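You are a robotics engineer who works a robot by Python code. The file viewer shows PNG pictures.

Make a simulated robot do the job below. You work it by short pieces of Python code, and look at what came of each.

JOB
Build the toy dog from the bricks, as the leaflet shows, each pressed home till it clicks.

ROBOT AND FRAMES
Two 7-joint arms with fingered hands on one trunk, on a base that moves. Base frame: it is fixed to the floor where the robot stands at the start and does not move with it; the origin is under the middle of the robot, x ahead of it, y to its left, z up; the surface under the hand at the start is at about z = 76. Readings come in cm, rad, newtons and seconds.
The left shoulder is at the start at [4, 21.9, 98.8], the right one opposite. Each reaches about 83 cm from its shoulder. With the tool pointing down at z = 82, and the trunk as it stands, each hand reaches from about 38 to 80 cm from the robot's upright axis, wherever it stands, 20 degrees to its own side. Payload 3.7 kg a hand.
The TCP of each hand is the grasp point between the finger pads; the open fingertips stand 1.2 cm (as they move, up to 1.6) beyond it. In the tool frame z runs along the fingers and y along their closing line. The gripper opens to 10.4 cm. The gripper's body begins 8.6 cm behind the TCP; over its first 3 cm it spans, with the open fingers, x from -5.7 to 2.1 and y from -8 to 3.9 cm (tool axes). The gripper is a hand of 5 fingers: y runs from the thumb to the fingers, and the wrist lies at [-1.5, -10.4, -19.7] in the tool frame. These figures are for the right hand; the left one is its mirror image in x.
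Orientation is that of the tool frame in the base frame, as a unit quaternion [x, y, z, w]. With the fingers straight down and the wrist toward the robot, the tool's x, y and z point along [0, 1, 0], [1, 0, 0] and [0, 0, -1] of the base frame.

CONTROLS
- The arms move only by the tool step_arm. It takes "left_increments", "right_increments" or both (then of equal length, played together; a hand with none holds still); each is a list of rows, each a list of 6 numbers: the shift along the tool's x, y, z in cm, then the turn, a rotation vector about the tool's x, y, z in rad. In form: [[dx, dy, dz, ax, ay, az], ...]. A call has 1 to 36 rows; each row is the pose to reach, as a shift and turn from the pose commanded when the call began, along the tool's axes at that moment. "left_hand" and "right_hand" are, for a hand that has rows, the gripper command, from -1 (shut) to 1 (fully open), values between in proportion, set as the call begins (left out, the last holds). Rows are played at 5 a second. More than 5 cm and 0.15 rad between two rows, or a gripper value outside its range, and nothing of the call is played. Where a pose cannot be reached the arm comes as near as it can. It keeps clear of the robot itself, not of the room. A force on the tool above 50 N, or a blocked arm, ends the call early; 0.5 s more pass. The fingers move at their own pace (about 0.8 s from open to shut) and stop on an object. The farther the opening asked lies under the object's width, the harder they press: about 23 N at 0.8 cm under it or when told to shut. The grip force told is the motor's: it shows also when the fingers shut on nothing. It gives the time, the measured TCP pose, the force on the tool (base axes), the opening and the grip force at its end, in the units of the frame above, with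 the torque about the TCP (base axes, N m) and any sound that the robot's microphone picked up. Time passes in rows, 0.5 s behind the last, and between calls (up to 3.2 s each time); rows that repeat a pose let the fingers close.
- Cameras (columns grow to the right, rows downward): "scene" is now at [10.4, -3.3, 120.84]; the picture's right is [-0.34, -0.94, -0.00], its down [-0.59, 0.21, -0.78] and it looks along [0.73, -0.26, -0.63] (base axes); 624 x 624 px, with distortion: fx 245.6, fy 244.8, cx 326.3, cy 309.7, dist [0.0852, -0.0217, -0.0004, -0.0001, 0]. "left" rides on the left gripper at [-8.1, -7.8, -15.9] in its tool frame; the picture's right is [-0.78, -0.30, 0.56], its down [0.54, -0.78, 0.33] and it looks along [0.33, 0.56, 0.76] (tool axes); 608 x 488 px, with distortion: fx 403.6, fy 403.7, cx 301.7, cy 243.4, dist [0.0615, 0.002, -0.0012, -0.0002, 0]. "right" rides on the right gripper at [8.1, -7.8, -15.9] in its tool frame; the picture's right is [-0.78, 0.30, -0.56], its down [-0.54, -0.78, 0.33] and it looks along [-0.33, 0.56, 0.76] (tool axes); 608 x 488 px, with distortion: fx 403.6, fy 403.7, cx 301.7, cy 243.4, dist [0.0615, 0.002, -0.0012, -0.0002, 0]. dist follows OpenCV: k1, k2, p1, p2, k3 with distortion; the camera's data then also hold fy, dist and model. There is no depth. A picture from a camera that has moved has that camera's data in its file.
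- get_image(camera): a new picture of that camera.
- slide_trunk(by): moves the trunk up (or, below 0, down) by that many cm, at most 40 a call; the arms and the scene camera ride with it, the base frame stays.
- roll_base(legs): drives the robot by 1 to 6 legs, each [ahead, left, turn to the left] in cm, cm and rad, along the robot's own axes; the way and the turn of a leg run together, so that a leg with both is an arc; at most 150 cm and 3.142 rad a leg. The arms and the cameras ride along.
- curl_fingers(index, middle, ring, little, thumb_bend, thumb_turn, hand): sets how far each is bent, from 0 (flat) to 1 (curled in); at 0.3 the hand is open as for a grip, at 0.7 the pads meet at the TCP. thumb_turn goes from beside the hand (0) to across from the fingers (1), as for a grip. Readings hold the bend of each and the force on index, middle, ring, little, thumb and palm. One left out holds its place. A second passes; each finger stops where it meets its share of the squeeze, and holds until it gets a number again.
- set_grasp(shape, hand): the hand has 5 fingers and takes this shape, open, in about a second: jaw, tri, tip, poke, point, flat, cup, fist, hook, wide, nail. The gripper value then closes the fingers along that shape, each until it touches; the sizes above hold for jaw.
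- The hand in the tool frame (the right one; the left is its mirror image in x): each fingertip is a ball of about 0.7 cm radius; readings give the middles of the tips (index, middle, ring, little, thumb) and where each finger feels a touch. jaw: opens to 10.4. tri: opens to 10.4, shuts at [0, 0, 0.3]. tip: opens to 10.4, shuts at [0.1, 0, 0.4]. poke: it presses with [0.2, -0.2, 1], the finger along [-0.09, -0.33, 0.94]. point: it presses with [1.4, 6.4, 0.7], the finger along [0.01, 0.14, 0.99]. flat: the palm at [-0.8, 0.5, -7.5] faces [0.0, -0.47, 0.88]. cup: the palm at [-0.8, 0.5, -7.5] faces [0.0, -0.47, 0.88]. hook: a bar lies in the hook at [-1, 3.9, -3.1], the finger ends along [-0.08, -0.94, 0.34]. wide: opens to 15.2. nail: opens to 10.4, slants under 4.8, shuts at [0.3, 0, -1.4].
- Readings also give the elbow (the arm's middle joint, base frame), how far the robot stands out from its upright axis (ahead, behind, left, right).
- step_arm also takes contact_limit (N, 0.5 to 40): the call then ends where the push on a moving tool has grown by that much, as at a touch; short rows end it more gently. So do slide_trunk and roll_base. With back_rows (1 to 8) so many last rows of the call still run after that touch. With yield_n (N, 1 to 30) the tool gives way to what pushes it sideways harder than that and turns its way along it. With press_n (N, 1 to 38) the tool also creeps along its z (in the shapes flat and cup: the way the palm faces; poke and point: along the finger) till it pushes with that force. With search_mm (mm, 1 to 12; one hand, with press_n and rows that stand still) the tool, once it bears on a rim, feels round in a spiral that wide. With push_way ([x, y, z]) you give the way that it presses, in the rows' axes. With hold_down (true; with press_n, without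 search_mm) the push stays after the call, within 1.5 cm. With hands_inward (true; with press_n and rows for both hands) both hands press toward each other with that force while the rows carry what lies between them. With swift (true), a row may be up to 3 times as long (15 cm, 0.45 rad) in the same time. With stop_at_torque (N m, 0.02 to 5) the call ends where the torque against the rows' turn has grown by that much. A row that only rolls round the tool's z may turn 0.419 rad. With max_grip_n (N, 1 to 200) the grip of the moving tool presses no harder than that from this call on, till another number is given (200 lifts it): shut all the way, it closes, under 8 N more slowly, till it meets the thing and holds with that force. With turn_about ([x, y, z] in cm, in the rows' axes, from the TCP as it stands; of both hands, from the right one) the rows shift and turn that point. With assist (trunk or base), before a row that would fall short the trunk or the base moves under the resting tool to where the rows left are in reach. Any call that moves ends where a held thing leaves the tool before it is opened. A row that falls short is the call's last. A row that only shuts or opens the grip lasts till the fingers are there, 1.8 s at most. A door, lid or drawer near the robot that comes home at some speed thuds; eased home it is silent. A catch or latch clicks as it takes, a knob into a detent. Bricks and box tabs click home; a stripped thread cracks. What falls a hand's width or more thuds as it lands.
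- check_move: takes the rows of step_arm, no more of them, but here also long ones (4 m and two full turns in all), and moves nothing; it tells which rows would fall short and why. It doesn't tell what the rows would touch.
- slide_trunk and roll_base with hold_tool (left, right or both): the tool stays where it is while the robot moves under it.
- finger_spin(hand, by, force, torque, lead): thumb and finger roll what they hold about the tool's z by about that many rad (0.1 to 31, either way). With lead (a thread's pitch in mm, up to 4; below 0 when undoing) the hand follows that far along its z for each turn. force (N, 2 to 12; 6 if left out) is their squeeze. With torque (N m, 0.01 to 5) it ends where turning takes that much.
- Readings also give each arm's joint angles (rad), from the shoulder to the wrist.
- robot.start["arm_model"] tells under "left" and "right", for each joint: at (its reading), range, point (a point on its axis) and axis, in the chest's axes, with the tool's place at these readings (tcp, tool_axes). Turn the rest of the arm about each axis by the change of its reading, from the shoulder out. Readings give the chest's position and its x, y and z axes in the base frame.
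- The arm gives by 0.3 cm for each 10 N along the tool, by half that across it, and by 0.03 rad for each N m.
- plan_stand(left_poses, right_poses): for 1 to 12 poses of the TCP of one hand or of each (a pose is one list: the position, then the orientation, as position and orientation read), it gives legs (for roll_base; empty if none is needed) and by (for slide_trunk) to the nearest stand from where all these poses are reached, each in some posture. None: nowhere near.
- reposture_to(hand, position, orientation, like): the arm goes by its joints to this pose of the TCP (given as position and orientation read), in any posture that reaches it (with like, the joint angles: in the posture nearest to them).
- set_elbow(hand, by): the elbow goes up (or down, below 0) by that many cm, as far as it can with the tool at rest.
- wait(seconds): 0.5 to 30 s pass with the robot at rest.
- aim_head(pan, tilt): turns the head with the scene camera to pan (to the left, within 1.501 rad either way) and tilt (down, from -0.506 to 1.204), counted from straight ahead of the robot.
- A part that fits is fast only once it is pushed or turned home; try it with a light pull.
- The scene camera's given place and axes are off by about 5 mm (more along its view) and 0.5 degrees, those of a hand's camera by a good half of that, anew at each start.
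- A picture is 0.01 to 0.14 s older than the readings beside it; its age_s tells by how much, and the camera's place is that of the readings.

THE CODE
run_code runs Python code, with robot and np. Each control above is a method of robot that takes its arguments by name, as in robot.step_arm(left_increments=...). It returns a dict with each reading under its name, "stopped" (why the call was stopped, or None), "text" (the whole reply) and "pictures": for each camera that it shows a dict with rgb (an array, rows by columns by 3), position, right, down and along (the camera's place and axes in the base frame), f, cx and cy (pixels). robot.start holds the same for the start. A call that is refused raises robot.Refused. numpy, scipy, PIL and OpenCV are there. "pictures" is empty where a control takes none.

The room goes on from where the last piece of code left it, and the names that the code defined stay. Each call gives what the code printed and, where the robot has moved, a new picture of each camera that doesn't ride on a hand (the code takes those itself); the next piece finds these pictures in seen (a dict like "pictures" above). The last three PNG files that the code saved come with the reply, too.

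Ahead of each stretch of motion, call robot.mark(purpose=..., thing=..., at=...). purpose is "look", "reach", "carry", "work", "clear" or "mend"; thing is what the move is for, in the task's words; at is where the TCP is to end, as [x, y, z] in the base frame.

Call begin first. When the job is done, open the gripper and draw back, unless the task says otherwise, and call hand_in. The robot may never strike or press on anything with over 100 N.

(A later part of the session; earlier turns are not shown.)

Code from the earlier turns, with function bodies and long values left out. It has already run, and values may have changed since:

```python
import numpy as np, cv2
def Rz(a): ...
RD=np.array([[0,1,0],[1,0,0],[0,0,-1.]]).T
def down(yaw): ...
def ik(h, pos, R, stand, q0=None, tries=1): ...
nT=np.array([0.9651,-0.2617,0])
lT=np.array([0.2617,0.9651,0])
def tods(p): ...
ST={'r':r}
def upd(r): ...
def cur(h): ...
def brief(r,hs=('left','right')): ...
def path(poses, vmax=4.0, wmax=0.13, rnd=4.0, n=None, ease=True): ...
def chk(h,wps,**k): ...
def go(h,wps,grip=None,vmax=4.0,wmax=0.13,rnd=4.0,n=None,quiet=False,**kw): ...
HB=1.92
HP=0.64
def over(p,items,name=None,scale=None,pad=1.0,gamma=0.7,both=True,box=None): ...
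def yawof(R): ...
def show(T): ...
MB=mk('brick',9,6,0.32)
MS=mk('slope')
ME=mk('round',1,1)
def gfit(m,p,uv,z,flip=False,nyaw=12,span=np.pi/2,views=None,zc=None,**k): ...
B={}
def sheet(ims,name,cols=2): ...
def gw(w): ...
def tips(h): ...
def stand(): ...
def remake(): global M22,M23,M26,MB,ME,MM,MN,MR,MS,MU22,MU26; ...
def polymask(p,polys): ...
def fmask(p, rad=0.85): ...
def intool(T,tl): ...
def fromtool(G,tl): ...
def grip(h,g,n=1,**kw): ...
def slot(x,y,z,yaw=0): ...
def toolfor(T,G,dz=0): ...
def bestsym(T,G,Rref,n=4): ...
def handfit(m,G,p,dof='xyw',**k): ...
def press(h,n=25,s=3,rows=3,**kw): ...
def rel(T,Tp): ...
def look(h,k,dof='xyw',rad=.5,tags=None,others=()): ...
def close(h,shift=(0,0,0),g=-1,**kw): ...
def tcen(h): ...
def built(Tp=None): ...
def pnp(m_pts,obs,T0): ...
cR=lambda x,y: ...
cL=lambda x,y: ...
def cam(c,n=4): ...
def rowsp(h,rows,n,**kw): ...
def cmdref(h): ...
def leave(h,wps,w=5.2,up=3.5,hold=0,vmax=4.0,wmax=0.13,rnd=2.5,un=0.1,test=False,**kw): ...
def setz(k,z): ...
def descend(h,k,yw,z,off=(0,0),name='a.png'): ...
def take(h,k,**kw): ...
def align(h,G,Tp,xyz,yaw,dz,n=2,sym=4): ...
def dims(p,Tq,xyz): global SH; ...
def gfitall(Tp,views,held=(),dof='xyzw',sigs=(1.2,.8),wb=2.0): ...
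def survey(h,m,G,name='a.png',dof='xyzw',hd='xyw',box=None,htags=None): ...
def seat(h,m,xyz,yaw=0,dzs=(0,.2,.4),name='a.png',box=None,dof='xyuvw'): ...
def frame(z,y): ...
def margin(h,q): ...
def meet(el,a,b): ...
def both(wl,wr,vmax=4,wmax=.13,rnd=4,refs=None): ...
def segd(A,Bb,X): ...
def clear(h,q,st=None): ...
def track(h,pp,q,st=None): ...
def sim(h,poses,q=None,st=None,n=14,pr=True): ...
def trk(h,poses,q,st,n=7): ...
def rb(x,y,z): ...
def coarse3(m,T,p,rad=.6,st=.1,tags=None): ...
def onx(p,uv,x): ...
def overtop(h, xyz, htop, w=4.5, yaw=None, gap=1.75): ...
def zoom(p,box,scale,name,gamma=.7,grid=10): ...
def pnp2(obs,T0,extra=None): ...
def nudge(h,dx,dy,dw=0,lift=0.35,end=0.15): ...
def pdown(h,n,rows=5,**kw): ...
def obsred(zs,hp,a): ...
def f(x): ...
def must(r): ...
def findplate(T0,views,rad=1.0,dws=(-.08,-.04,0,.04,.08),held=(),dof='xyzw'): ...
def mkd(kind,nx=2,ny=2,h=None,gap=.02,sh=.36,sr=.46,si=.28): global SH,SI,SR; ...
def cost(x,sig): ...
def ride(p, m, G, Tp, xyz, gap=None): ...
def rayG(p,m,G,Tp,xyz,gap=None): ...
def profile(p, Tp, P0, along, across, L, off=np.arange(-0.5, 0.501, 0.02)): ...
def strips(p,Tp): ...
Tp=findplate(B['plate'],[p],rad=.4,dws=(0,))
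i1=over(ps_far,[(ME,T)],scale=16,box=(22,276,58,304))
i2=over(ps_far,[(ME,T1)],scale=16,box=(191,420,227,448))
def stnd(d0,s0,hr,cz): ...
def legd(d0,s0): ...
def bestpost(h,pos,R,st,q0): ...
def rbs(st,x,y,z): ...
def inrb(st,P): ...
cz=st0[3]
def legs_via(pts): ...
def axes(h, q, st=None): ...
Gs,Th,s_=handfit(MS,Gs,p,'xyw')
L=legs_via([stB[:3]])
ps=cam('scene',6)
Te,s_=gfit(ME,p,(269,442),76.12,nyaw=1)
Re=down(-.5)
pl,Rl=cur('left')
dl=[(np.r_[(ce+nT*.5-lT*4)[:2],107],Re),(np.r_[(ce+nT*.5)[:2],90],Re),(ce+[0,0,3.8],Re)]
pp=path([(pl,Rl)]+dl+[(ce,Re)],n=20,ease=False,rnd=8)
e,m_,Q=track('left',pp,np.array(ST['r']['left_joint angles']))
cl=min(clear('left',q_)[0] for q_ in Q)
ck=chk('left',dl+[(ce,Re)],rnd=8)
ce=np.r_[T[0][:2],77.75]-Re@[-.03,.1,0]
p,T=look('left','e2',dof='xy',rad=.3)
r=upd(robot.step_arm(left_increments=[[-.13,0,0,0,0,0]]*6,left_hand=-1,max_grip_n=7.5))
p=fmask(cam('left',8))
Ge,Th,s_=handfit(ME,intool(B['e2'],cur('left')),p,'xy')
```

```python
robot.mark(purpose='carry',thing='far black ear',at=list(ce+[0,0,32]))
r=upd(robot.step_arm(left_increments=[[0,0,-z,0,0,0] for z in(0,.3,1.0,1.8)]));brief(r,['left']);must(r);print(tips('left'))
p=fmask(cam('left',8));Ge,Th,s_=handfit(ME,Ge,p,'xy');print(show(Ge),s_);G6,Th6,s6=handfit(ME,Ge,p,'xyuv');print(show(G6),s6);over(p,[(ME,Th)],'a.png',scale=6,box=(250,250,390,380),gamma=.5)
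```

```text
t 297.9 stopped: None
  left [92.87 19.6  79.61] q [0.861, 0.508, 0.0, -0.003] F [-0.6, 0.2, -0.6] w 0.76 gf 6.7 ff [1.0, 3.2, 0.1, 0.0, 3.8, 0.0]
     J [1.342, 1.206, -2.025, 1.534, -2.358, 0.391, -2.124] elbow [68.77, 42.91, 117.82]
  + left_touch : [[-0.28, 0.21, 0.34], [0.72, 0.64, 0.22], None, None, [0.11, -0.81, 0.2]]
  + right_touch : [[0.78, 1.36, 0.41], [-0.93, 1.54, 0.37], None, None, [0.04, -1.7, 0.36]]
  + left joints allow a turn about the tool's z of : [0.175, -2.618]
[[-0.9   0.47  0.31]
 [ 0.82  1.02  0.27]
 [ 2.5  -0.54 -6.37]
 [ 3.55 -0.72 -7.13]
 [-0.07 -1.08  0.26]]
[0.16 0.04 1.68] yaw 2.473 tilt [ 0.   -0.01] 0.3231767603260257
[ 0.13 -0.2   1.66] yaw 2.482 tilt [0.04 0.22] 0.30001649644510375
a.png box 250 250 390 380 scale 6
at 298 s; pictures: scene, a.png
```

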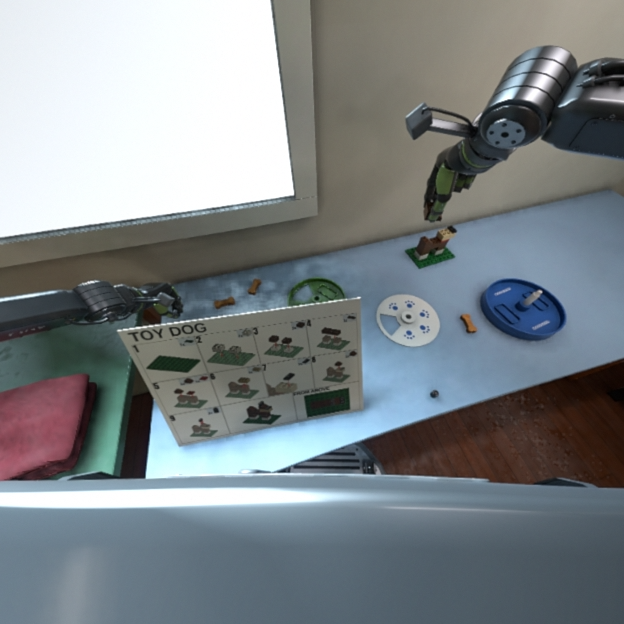

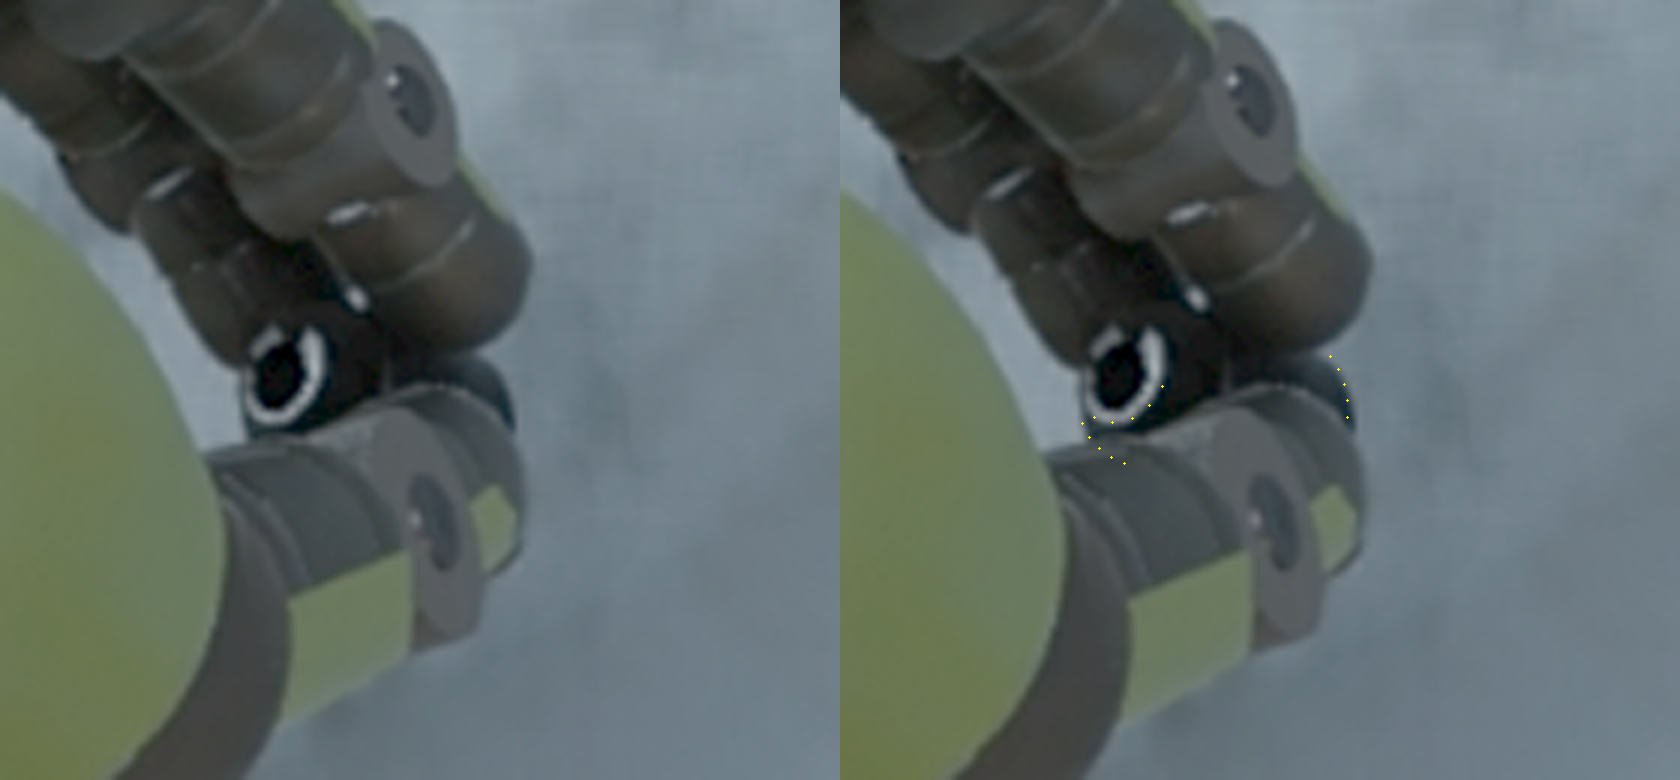

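```python
B['e1']=(np.array([37.47,-28.7,76.12]),np.eye(3));E1=np.r_[B['e1'][0][:2],77.75]
Ph=slot(2.0,0,4*HB+HP)[0]+[0,0,1.4];Pe=slot(1.6,0,5*HB+HP)[0]+[0,0,1.65]
qld=np.array([1.42,.09,-1.92,1.02,-2.2,.95,-1.73]);qrd=np.array([1.44,.08,-1.97,1.0,1.0,-.8,1.22])
def rep(h,P,yw,st,q0):
    e,q=ik(h,P,down(yw),st,q0);return '%.1f/%.2f/%.0f'%(e,margin(h,q).min(),clear(h,q,st)[0])
for d0,s0_,hr in((25.5,-44,0),(25.5,-50,0),(28,-46,0),(25.5,-44,-.2)):
    for cz_ in(121.5,114):
        st=stnd(d0,s0_,hr,cz_)
        print(d0,s0_,hr,cz_,'R head',rep('right',Ph,-.17,st,qrd),'| L ear',[rep('left',Pe,y,st,qld) for y in(-.3,-.9,-1.41)],'| R ear',[rep('right',Pe,y,st,qrd) for y in(1.07,)],'| L e1',[rep('left',E1,y,st,np.array([1.0,.9,-1.9,2.2,-2.2,1.2,-1.7])) for y in(-1.4,-.8,-.2)],'| R e1',[rep('right',E1,y,st,qrd) for y in(.8,1.3)])
```

```text
25.5 -44 0 121.5 R head 0.0/0.49/39 | L ear ['0.0/0.52/17', '0.0/0.14/14', '3.8/0.05/19'] | R ear ['0.0/0.24/50'] | L e1 ['0.1/0.05/10', '0.0/0.05/12', '2.2/0.05/12'] | R e1 ['0.0/0.05/16', '0.0/0.06/15']
25.5 -44 0 114 R head 0.0/0.55/39 | L ear ['0.0/0.57/14', '0.0/0.15/10', '6.2/0.05/14'] | R ear ['0.0/0.46/50'] | L e1 ['0.0/0.05/10', '2.8/0.05/10', '7.1/0.05/7'] | R e1 ['0.0/0.05/16', '0.0/0.05/15']
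25.5 -50 0 121.5 R head 0.0/0.31/39 | L ear ['0.0/0.64/18', '0.0/0.05/15', '3.8/0.05/21'] | R ear ['0.9/0.10/49'] | L e1 ['0.0/0.05/10', '2.2/0.05/11', '6.0/0.05/10'] | R e1 ['1.4/0.05/17', '0.9/0.05/16']
25.5 -50 0 114 R head 0.0/0.37/39 | L ear ['0.0/0.71/15', '0.0/0.06/11', '6.8/0.05/17'] | R ear ['0.1/0.10/50'] | L e1 ['0.0/0.05/10', '0.0/0.05/12', '3.6/0.05/10'] | R e1 ['2.2/0.05/18', '1.3/0.05/17']
28 -46 0 121.5 R head 0.0/0.49/39 | L ear ['0.0/0.63/17', '0.0/0.31/15', '3.3/0.05/20'] | R ear ['0.0/0.47/50'] | L e1 ['0.0/0.05/10', '4.0/0.05/10', '1.7/0.05/12'] | R e1 ['0.0/0.05/16', '0.0/0.05/15']
28 -46 0 114 R head 0.0/0.53/39 | L ear ['0.0/0.67/14', '0.0/0.26/9', '5.5/0.05/15'] | R ear ['0.0/0.53/50'] | L e1 ['0.0/0.05/10', '2.3/0.05/11', '6.2/0.05/8'] | R e1 ['0.0/0.05/16', '0.0/0.05/15']
25.5 -44 -0.2 121.5 R head 0.0/0.16/39 | L ear ['0.0/0.62/17', '0.0/0.43/14', '4.4/0.05/19'] | R ear ['2.9/0.07/48'] | L e1 ['1.0/0.05/9', '5.3/0.05/9', '2.9/0.05/12'] | R e1 ['0.0/0.05/16', '0.0/0.05/15']
25.5 -44 -0.2 114 R head 0.0/0.23/39 | L ear ['0.0/0.67/13', '0.0/0.37/10', '4.8/0.05/14'] | R ear ['2.0/0.07/49'] | L e1 ['0.5/0.05/10', '2.9/0.05/10', '7.1/0.05/7'] | R e1 ['0.3/0.05/16', '0.1/0.05/15']
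at 298 s; pictures: none, as the robot has not moved
```

```python
def repm(h,P,yw,st,q0):
    e,q=ik(h,P,down(yw),st,q0);m_=margin(h,q);return '%.1f/%.2f(j%d)'%(e,m_.min(),m_.argmin()+1)
for d0,s0_,hr in((25.5,-38,0),(25.5,-33,0),(27,-38,0.1),(26,-42,.15),(26,-46,.3)):
    for cz_ in(121.5,116):
        st=stnd(d0,s0_,hr,cz_)
        print(d0,s0_,hr,cz_,'Rhead',repm('right',Ph,-.17,st,qrd),'|Lear',[repm('left',Pe,y,st,qld) for y in(0.1,-.3)],'|Rear',repm('right',Pe,1.07,st,qrd),'|Re1',[repm('right',E1,y,st,qrd) for y in(.3,.8,1.3,1.8)])
```

```text
25.5 -38 0 121.5 Rhead 0.0/0.58(j3) |Lear ['0.0/0.18(j2)', '0.0/0.34(j2)'] |Rear 0.0/0.46(j4) |Re1 ['0.0/0.05(j2)', '0.0/0.16(j2)', '0.0/0.19(j2)', '0.0/0.17(j2)']
25.5 -38 0 116 Rhead 0.0/0.62(j3) |Lear ['0.0/0.23(j2)', '0.0/0.38(j2)'] |Rear 0.0/0.60(j2) |Re1 ['0.0/0.05(j2)', '0.0/0.16(j2)', '0.0/0.20(j2)', '0.0/0.21(j2)']
25.5 -33 0 121.5 Rhead 0.0/0.57(j3) |Lear ['1.1/0.05(j2)', '0.0/0.15(j2)'] |Rear 0.0/0.51(j4) |Re1 ['0.0/0.15(j2)', '0.0/0.30(j2)', '0.0/0.34(j2)', '0.0/0.14(j2)']
25.5 -33 0 116 Rhead 0.0/0.60(j3) |Lear ['0.5/0.05(j2)', '0.0/0.20(j2)'] |Rear 0.0/0.65(j4) |Re1 ['0.0/0.13(j2)', '0.0/0.31(j2)', '0.0/0.34(j2)', '0.0/0.21(j2)']
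27 -38 0.1 121.5 Rhead 0.0/0.57(j3) |Lear ['0.0/0.05(j2)', '0.0/0.21(j2)'] |Rear 0.0/0.84(j2) |Re1 ['0.0/0.05(j2)', '0.0/0.18(j2)', '0.0/0.27(j2)', '0.0/0.10(j2)']
27 -38 0.1 116 Rhead 0.0/0.59(j3) |Lear ['0.0/0.09(j2)', '0.0/0.25(j2)'] |Rear 0.0/0.88(j2) |Re1 ['0.0/0.05(j2)', '0.0/0.21(j2)', '0.0/0.27(j2)', '0.0/0.23(j2)']
26 -42 0.15 121.5 Rhead 0.0/0.57(j3) |Lear ['0.0/0.07(j2)', '0.0/0.23(j2)'] |Rear 0.0/0.80(j2) |Re1 ['0.0/0.05(j2)', '0.0/0.12(j2)', '0.0/0.20(j2)', '0.0/0.17(j2)']
26 -42 0.15 116 Rhead 0.0/0.60(j3) |Lear ['0.0/0.12(j2)', '0.0/0.27(j2)'] |Rear 0.0/0.85(j2) |Re1 ['0.0/0.05(j2)', '0.0/0.12(j2)', '0.0/0.23(j2)', '0.0/0.21(j2)']
26 -46 0.3 121.5 Rhead 0.0/0.57(j3) |Lear ['1.2/0.05(j2)', '0.0/0.09(j2)'] |Rear 0.0/0.97(j5) |Re1 ['0.0/0.05(j2)', '0.0/0.13(j2)', '0.0/0.20(j2)', '0.0/0.15(j2)']
26 -46 0.3 116 Rhead 0.0/0.58(j3) |Lear ['0.6/0.05(j2)', '0.0/0.14(j2)'] |Rear 0.0/0.97(j5) |Re1 ['0.0/0.05(j2)', '0.0/0.12(j2)', '0.0/0.24(j2)', '0.0/0.25(j2)']
at 298 s; pictures: none, as the robot has not moved
```

```python
pl,Rl=cur('left');stc=stand();stD=stnd(26,-37,0,cz)
up=[(np.r_[(pl+nT*.5)[:2],90],Rl),(np.r_[(pl+nT*.5-lT*3)[:2],107.5],Rl),(rbs(stc,53,24,109.5),down(stc[2]-.1))]
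pp=path([(pl,Rl)]+up,n=20,ease=False,rnd=8);e,m_,Q=track('left',pp,np.array(ST['r']['left_joint angles']));cl=min(clear('left',q_)[0] for q_ in Q);print(e,m_,cl,tods(up[-1][0]))
qr=np.array(ST['r']['right_joint angles'])
for t in np.linspace(0,1,6):
    st=list(np.array(stc)*(1-t)+np.array(stD)*t);print(round(t,1),clear('right',qr,st),clear('left',Q[-1],st))
assert cl>4
r=must(go('left',up,rnd=8,vmax=3.6));assert r['left_gripper_width']>.4 and r['left_finger forces'][4]>1.5
robot.mark(purpose='carry',thing='head slope',at=list(Ph))
L=legs_via([stnd(24,-11,-.15,cz)[:3],stD[:3]]);print(L)
r=upd(robot.roll_base(legs=L));brief(r);print(r['robot x, y, heading'],stD,stand());must(r)
ps=cam('scene',8);Tp=findplate(B['plate'],[ps],rad=.6,dws=(0,),dof='xyw');print(show(Tp));i1=over(ps,[(MB,Tp)]+built(Tp),scale=8,pad=.3)
p=fmask(cam('left',8));i2=over(p,[(ME,fromtool(Ge,p['tool']))],scale=4,box=(250,250,390,380),gamma=.5);sheet([i1,i2],'a.png',cols=1)
```

```text
6.738124388704101e-05 0.45550399115045126 6.876847615253098 [ 82.95  23.03 109.5 ]
0.0 [22.33 34.07 41.87] [18.4  34.   80.86]
0.2 [27.51 34.12 37.38] [17.59 34.04 74.29]
0.4 [32.93 34.16 34.05] [17.94 34.08 67.91]
0.6 [39.07 34.2  32.09] [18.4  34.13 61.76]
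0.8 [45.62 34.24 31.62] [18.73 34.17 55.92]
1.0 [52.4  34.28 32.61] [18.86 34.21 50.53]
t 302.0 stopped: None
  left [ 85.98   0.58 109.45] q [0.897, 0.442, 0.001, 0.001] F [-0.2, -0.3, 0.3] w 0.31 gf 7.0 ff [1.1, 6.0, 0.0, 0.0, 6.0, 0.0]
     J [1.965, 0.986, -1.817, 1.864, -1.819, 1.129, -2.285] elbow [71.76, 37.2, 128.26]
  + left_touch : [[-0.33, 0.13, 0.42], [0.7, 0.56, 0.41], None, None, [0.08, -0.85, 0.32]]
  + right_touch : [[0.8, 1.33, 0.39], [-0.86, 1.55, 0.35], None, None, [-0.04, -1.68, 0.33]]
  + left joints allow a turn about the tool's z of : [0.349, -2.793]
Traceback (most recent call last):
  File "code168", line 8, in <module>
    r=must(go('left',up,rnd=8,vmax=3.6));assert r['left_gripper_width']>.4 and r['left_finger forces'][4]>1.5
                                                ^^^^^^^^^^^^^^^^^^^^^^^^^^^^^^^^^^^^^^^^^^^^^^^^^^^^^^^^^^^^^
AssertionError
at 302 s; pictures: scene
```

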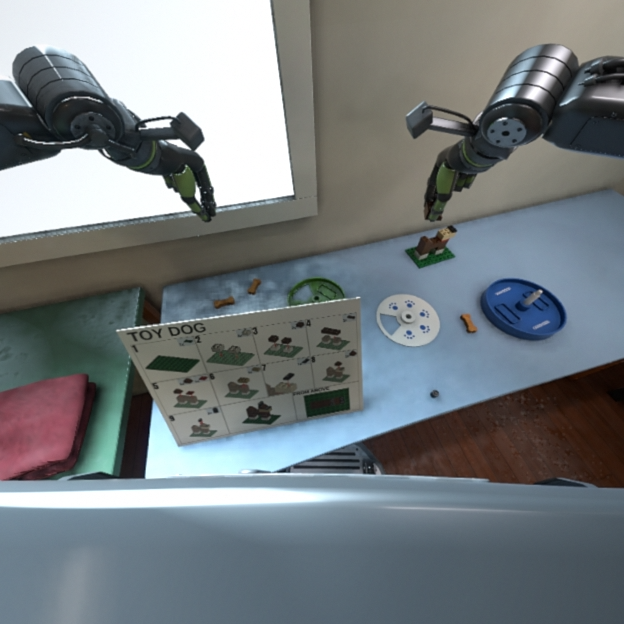

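```python
p=fmask(cam('left',8));print(tips('left'));over(p,[(ME,fromtool(Ge,p['tool']))],'a.png',scale=6,box=(250,250,390,380),gamma=.5)
ps=cam('scene',8);zoom(ps,(165,175,235,235),12,'b.png')
```

```text
[[-0.84  0.3   0.42]
 [ 0.82  1.1   0.4 ]
 [ 2.56 -0.48 -6.52]
 [ 3.65 -0.6  -7.1 ]
 [ 0.03 -1.14  0.35]]
a.png box 250 250 390 380 scale 6
at 302 s; pictures: a.png, b.png
```

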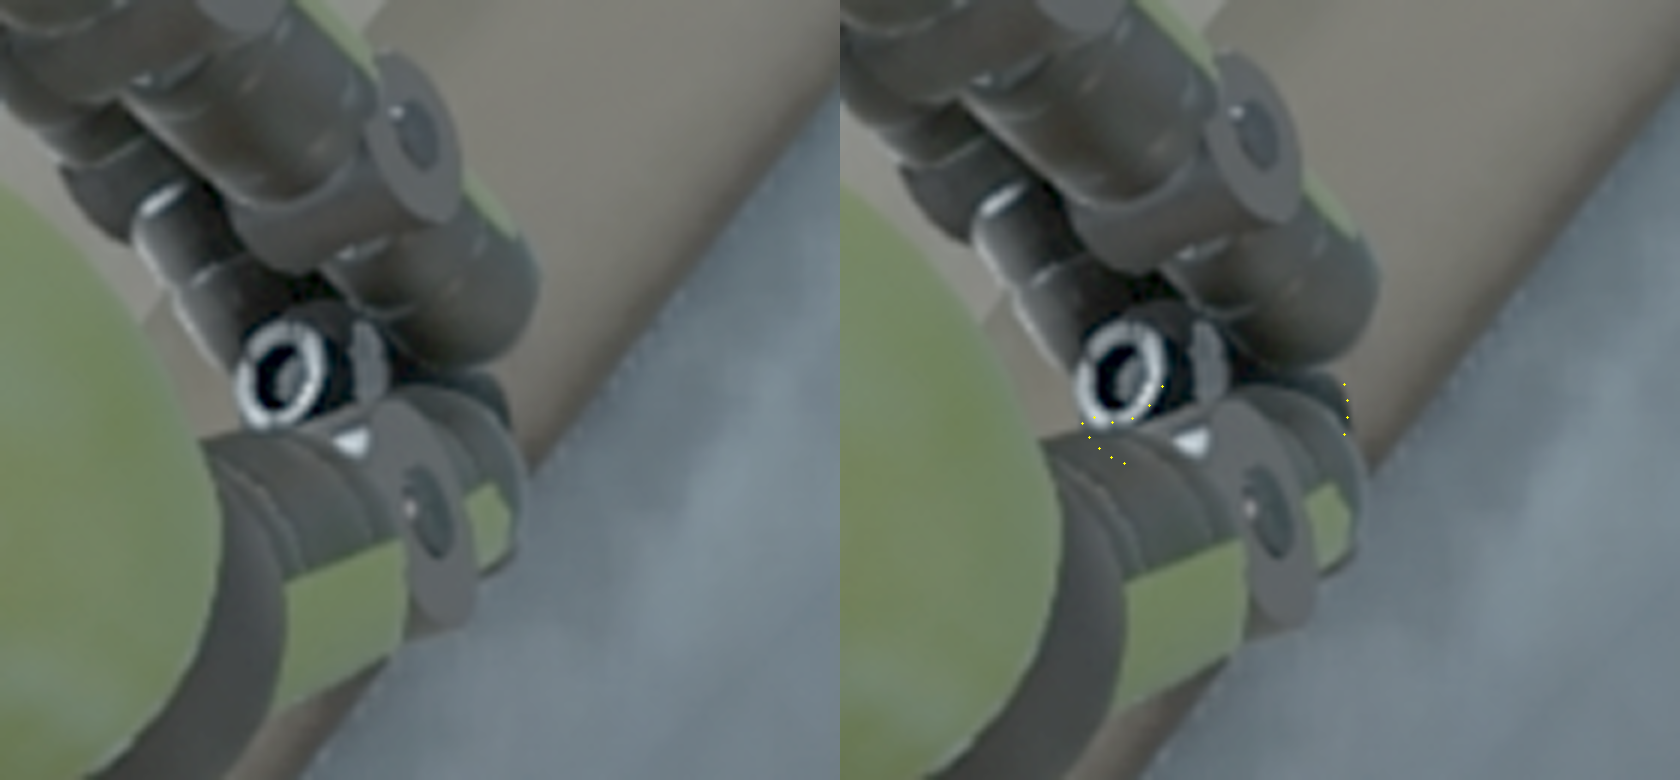

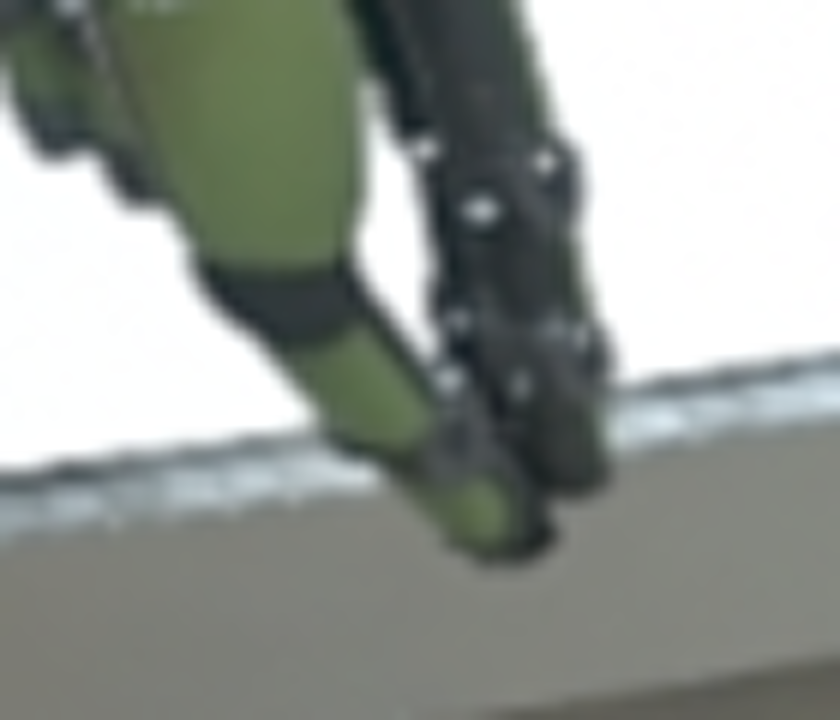

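```python
robot.mark(purpose='carry',thing='head slope',at=list(Ph))
L=legs_via([stnd(24,-11,-.15,cz)[:3],stD[:3]]);print(L)
r=upd(robot.roll_base(legs=L));brief(r);print(r['robot x, y, heading'],stD,stand());must(r)
ps=cam('scene',8);Tp=findplate(B['plate'],[ps],rad=.6,dws=(0,),dof='xyw');print(show(Tp));i1=over(ps,[(MB,Tp)]+built(Tp),scale=8,pad=.3)
p=fmask(cam('left',8));i2=over(p,[(ME,fromtool(Ge,p['tool']))],scale=4,box=(250,250,390,380),gamma=.5);sheet([i1,i2],'a.png',cols=1)
p=fmask(cam('right',8));Gs2,Th,s_=handfit(MS,Gs,p,'xyw');G6,_,s6=handfit(MS,Gs,p,'xyzuvw');print(show(Gs2),s_,show(G6),s6);over(p,[(MS,Th)],'b.png',scale=5,pad=1.2)
```

```text
[[4.84965264985752, -25.76827644933743, 0.1452000000000001], [3.946162516662715, -25.7999892957295, 0.14999999999999997]]
t 306.2 stopped: None
  left [ 73.4  -33.78 109.5 ] q [0.823, 0.567, 0.001, 0.002] F [-0.4, -0.8, -0.3] w 0.38 gf 6.4 ff [1.0, 4.8, 0.0, 0.0, 5.1, 0.1]
     J [1.965, 0.984, -1.817, 1.864, -1.819, 1.129, -2.285] elbow [48.79, -2.92, 128.52]
  right [ 63.42 -77.52 109.36] q [0.834, 0.552, 0.0, -0.001] F [-0.4, 0.7, -0.6] w 2.29 gf 22.8 ff [11.9, 10.2, 0.0, 0.1, 22.2, 0.0]
     J [1.991, 0.806, -1.878, 1.803, 1.251, -1.234, 1.204] elbow [28.85, -91.72, 130.57]
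  + left_touch : [[-0.33, 0.05, 0.21], [0.67, 0.58, 0.41], None, None, [0.2, -0.84, 0.34]]
  + right_touch : [[0.9, 1.43, 0.38], [-1.01, 1.43, 0.29], None, None, [0.06, -1.64, 0.32]]
[15.7, -43.46, -0.258] [np.float64(15.409699999999997), np.float64(-42.5129), -0.2648, 121.73] [16.03, -43.13, -0.258, 121.33]
[ 74.64 -63.4   76.15] yaw -1.750 tilt [0. 0.]
[-0.47 -0.06  1.37] yaw 3.139 tilt [-0. -0.] 0.20253277005110595 [-0.42 -0.04  1.19] yaw 3.106 tilt [ 0.03 -0.02] 0.21251276138709443
b.png box 221 255 353 406 scale 5
at 306 s; pictures: scene, a.png, b.png
```

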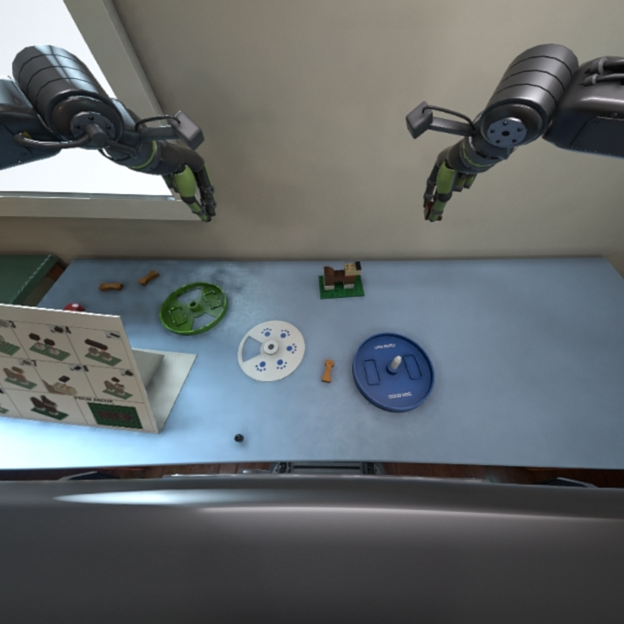

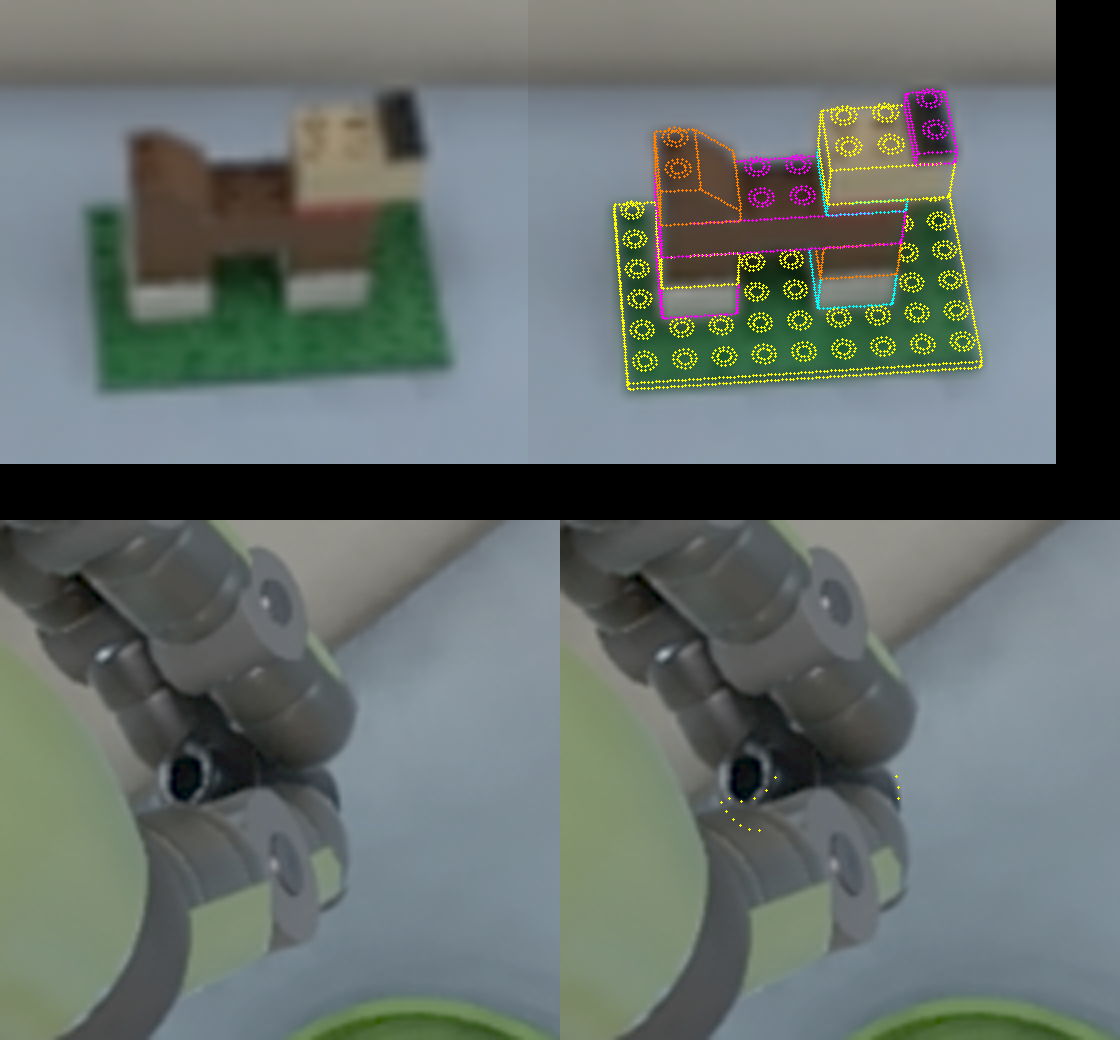

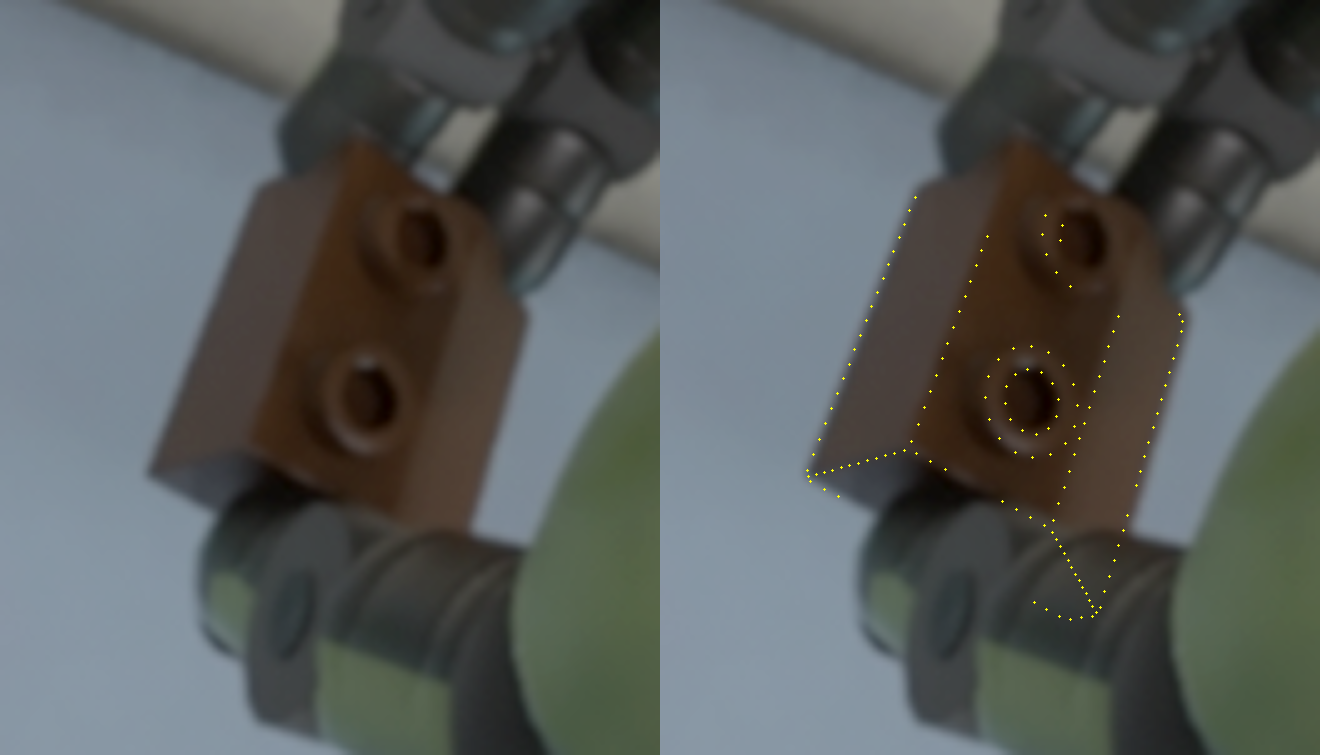

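```python
B['plate']=(np.array([74.57,-63.42,76.25]),Rz(-1.744));HS=(2.4,0,4*HB+HP);Gs=Gs2
p0,R0=cur('right');ph,Rh=toolfor(slot(*HS,0),Gs,1.45);print(ph,yawof(Rh@RD.T))
robot.mark(purpose='carry',thing='head slope',at=list(ph-[0,0,1.45]))
wps=[(ph+[-.3,-.3,5],Rh),(ph,Rh)];ck=chk('right',wps)
if 'every row' in ck['text']:
    r=must(go('right',wps));p,G2,Tp=survey('right',MS,Gs,box=(150,215,380,440))
```

```text
[ 74.3  -65.33  87.79] -0.17621940707169687
9 rows: every row is in reach
right fingertips at the last pose, as now bent (base frame): [[76.3, -64.7, 87.3], [76.0, -66.6, 87.4], [73.4, -67.7, 94.3], [73.1, -68.8, 94.8], [72.2, -64.8, 87.4]]
t 309.0 stopped: None
  right [ 74.46 -65.4   87.49] q [0.767, 0.642, -0.001, 0.003] F [-0.4, -0.3, -0.1] w 2.29 gf 22.3 ff [11.9, 9.9, 0.0, 0.0, 21.8, 0.0]
     J [1.496, 0.311, -1.941, 1.269, 0.944, -0.846, 1.251] elbow [41.27, -80.68, 118.58]
  + left_touch : [[-0.15, 0.1, 0.31], [0.73, 0.59, 0.29], None, None, [0.16, -0.88, 0.29]]
  + right_touch : [[0.91, 1.41, 0.39], [-1.01, 1.47, 0.39], None, None, [0.12, -1.75, 0.34]]
  + right joints allow a turn about the tool's z of : [1.222, -0.524]
in hand [-0.47 -0.06  1.37] yaw -3.135 was [-0.47 -0.06  1.37] touch -0.16
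plate [ 74.8  -63.51  76.34] yaw -1.741 tilt [0. 0.] | rel [ 2.4  -0.07  9.39] yaw -0.013 tilt [-0.01 -0.  ]
a.png box 150 215 380 440 scale 4
at 309 s; pictures: scene, a.png
```

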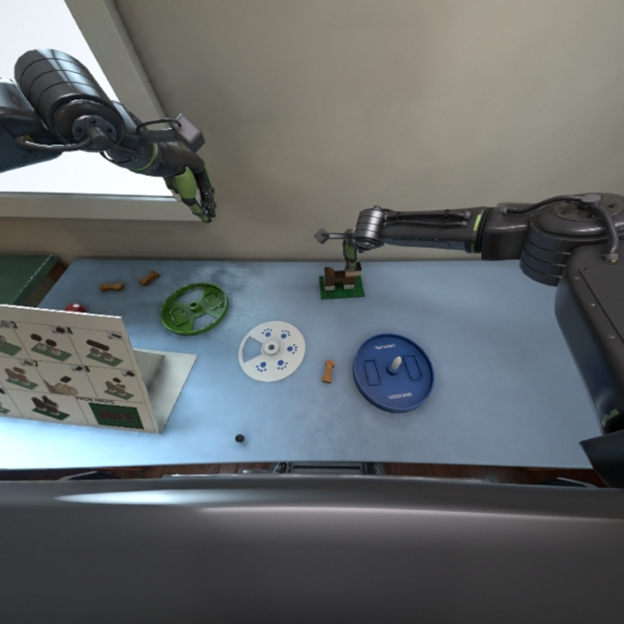

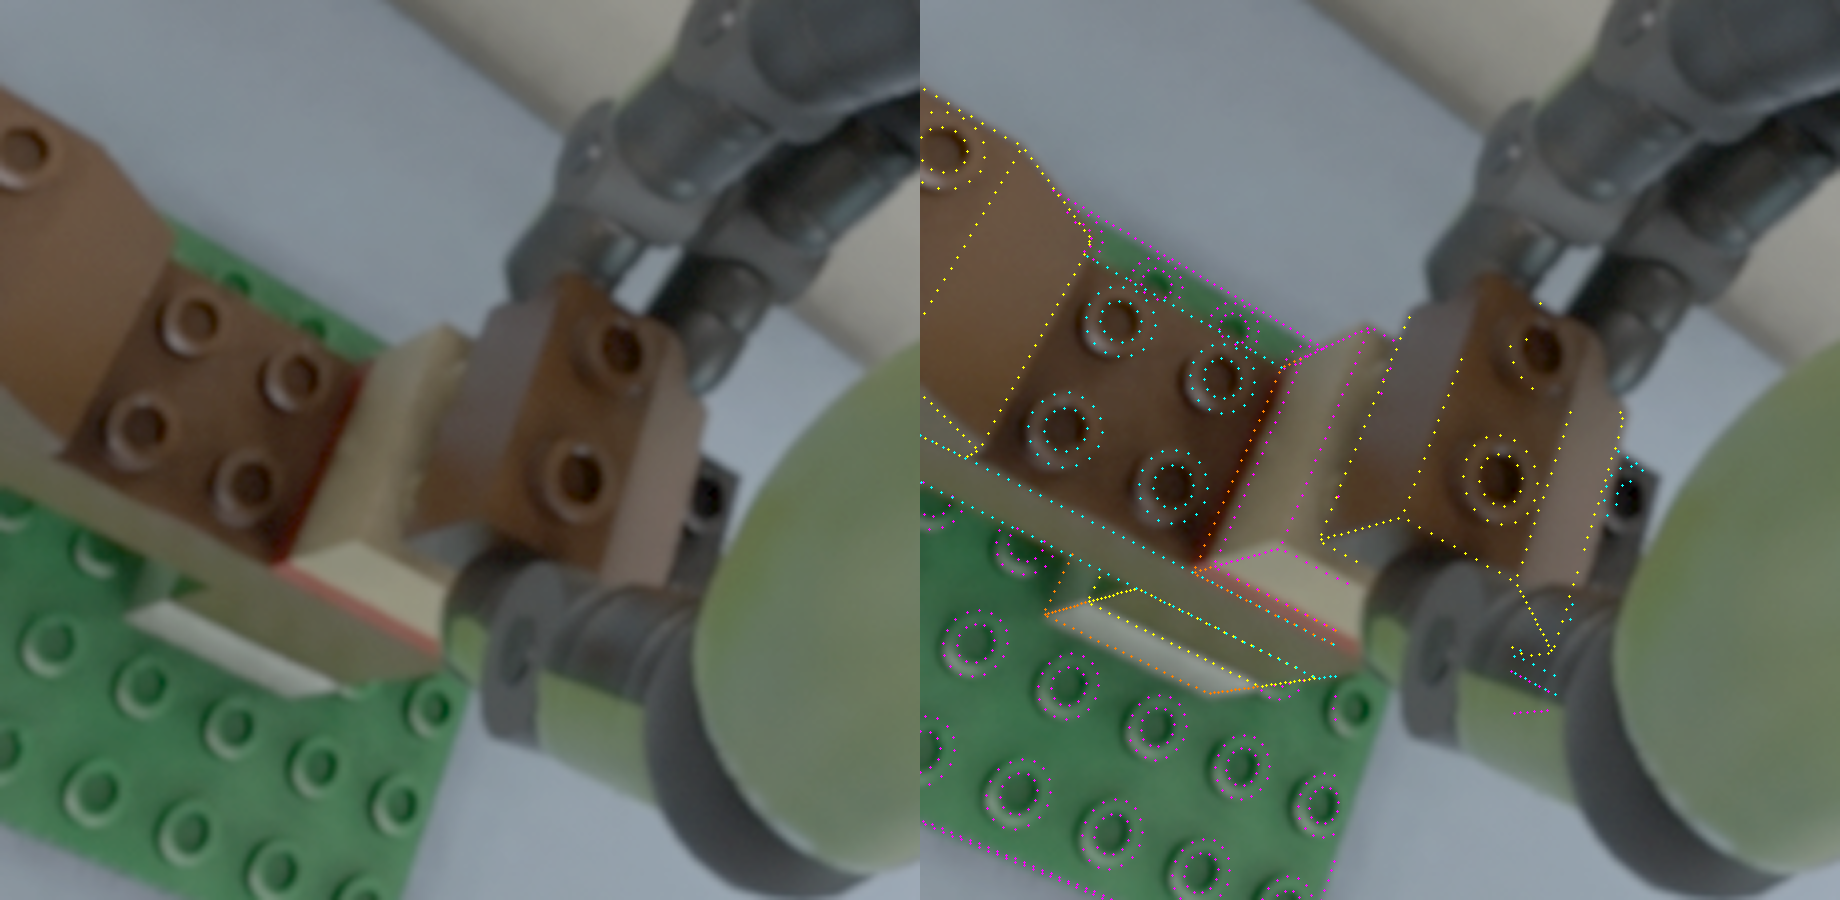

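```python
B['plate']=Tp;p0,R0=cur('right')
r=must(go('right',[(p0+Tp[1]@[-.1,.1,0]+[0,0,-.52],R0)],n=2));p,G2,Tp=survey('right',MS,G2,box=(200,260,350,390))
zoom(p,(225,280,295,370),11,'b.png',gamma=.5)
```

```text
t 309.7 stopped: None
  right [ 74.32 -65.12  87.18] q [0.767, 0.642, -0.001, 0.003] F [0.3, 0.2, 0.0] w 2.28 gf 23.0 ff [12.2, 9.9, 0.0, 0.0, 21.9, 0.0]
     J [1.487, 0.302, -1.941, 1.257, 0.939, -0.841, 1.25] elbow [41.68, -80.55, 118.5]
  + left_touch : [[-0.34, 0.08, 0.28], [0.76, 0.65, 0.3], None, None, [0.11, -0.92, 0.3]]
  + right_touch : [[0.87, 1.39, 0.41], [-0.98, 1.33, 0.41], None, None, [0.02, -1.67, 0.23]]
  + right joints allow a turn about the tool's z of : [1.222, -0.524]
in hand [-0.49 -0.05  1.37] yaw -3.134 was [-0.47 -0.06  1.37] touch -0.16
plate [ 74.57 -63.41  76.39] yaw -1.741 tilt [0. 0.] | rel [ 2.22 -0.01  9.02] yaw -0.014 tilt [-0.01 -0.  ]
a.png box 200 260 350 390 scale 4
at 310 s; pictures: scene, a.png, b.png
```

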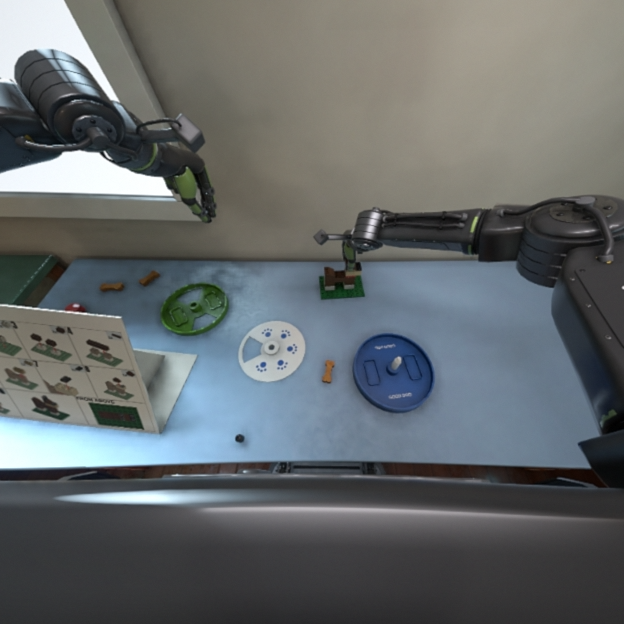

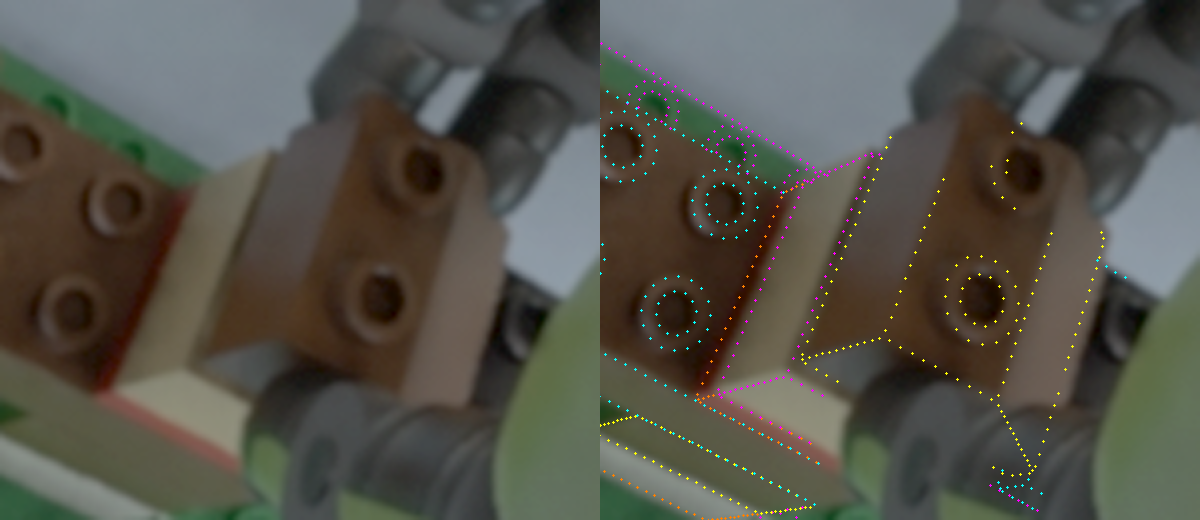

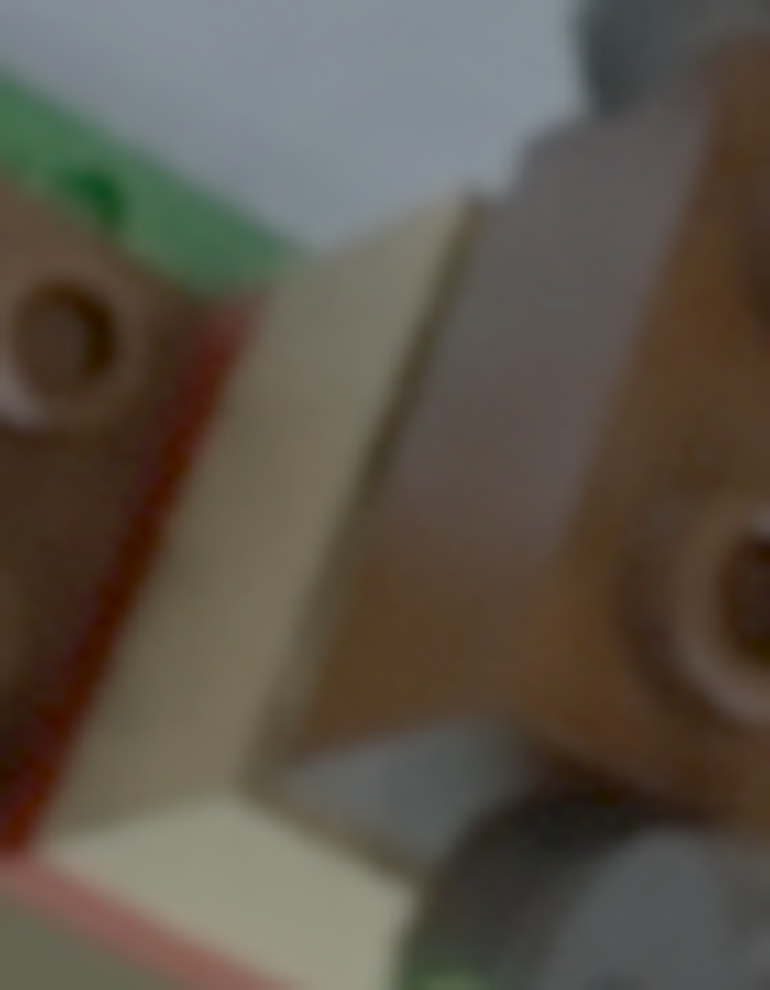

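```python
B['plate']=Tp;p0,R0=cur('right')
robot.mark(purpose='work',thing='head slope',at=list(p0-[0,0,.7]))
d=R0.T@(Tp[1]@[0.04,0.0,0]);rows=[list(d)+[0,0,-.018]]*6
r=must(rowsp('right',rows,7));p,G3,Tp=survey('right',MS,G2,box=(200,260,350,390));zoom(p,(225,280,295,370),11,'b.png',gamma=.5)
```

```text
t 311.1 stopped: None
  right [ 74.48 -65.25  86.63] q [0.762, 0.648, 0.001, 0.003] F [-0.8, -0.7, 6.9] w 2.32 gf 22.6 ff [12.4, 10.6, 0.1, 0.1, 23.1, 0.1]
     J [1.471, 0.302, -1.939, 1.241, 0.934, -0.82, 1.23] elbow [40.99, -80.29, 117.68]
  + left_mean force : [-0.04, -0.05, -0.01]
  + left_touch : [[-0.41, 0.02, 0.26], [0.73, 0.6, 0.27], None, None, [0.22, -0.86, 0.3]]
  + right_mean force : [0.18, -0.45, 4.14]
  + right_touch : [[0.79, 1.41, 0.44], [-1.04, 1.47, 0.35], None, None, [0.09, -1.68, 0.29]]
  + right joints allow a turn about the tool's z of : [1.222, -0.349]
in hand [-0.43  0.    1.37] yaw 3.109 was [-0.49 -0.05  1.37] touch -0.12
plate [ 74.67 -63.37  76.42] yaw -1.739 tilt [0. 0.] | rel [2.32 0.14 8.44] yaw 0.040 tilt [-0.   -0.01]
a.png box 200 260 350 390 scale 4
at 311 s; pictures: scene, a.png, b.png
```

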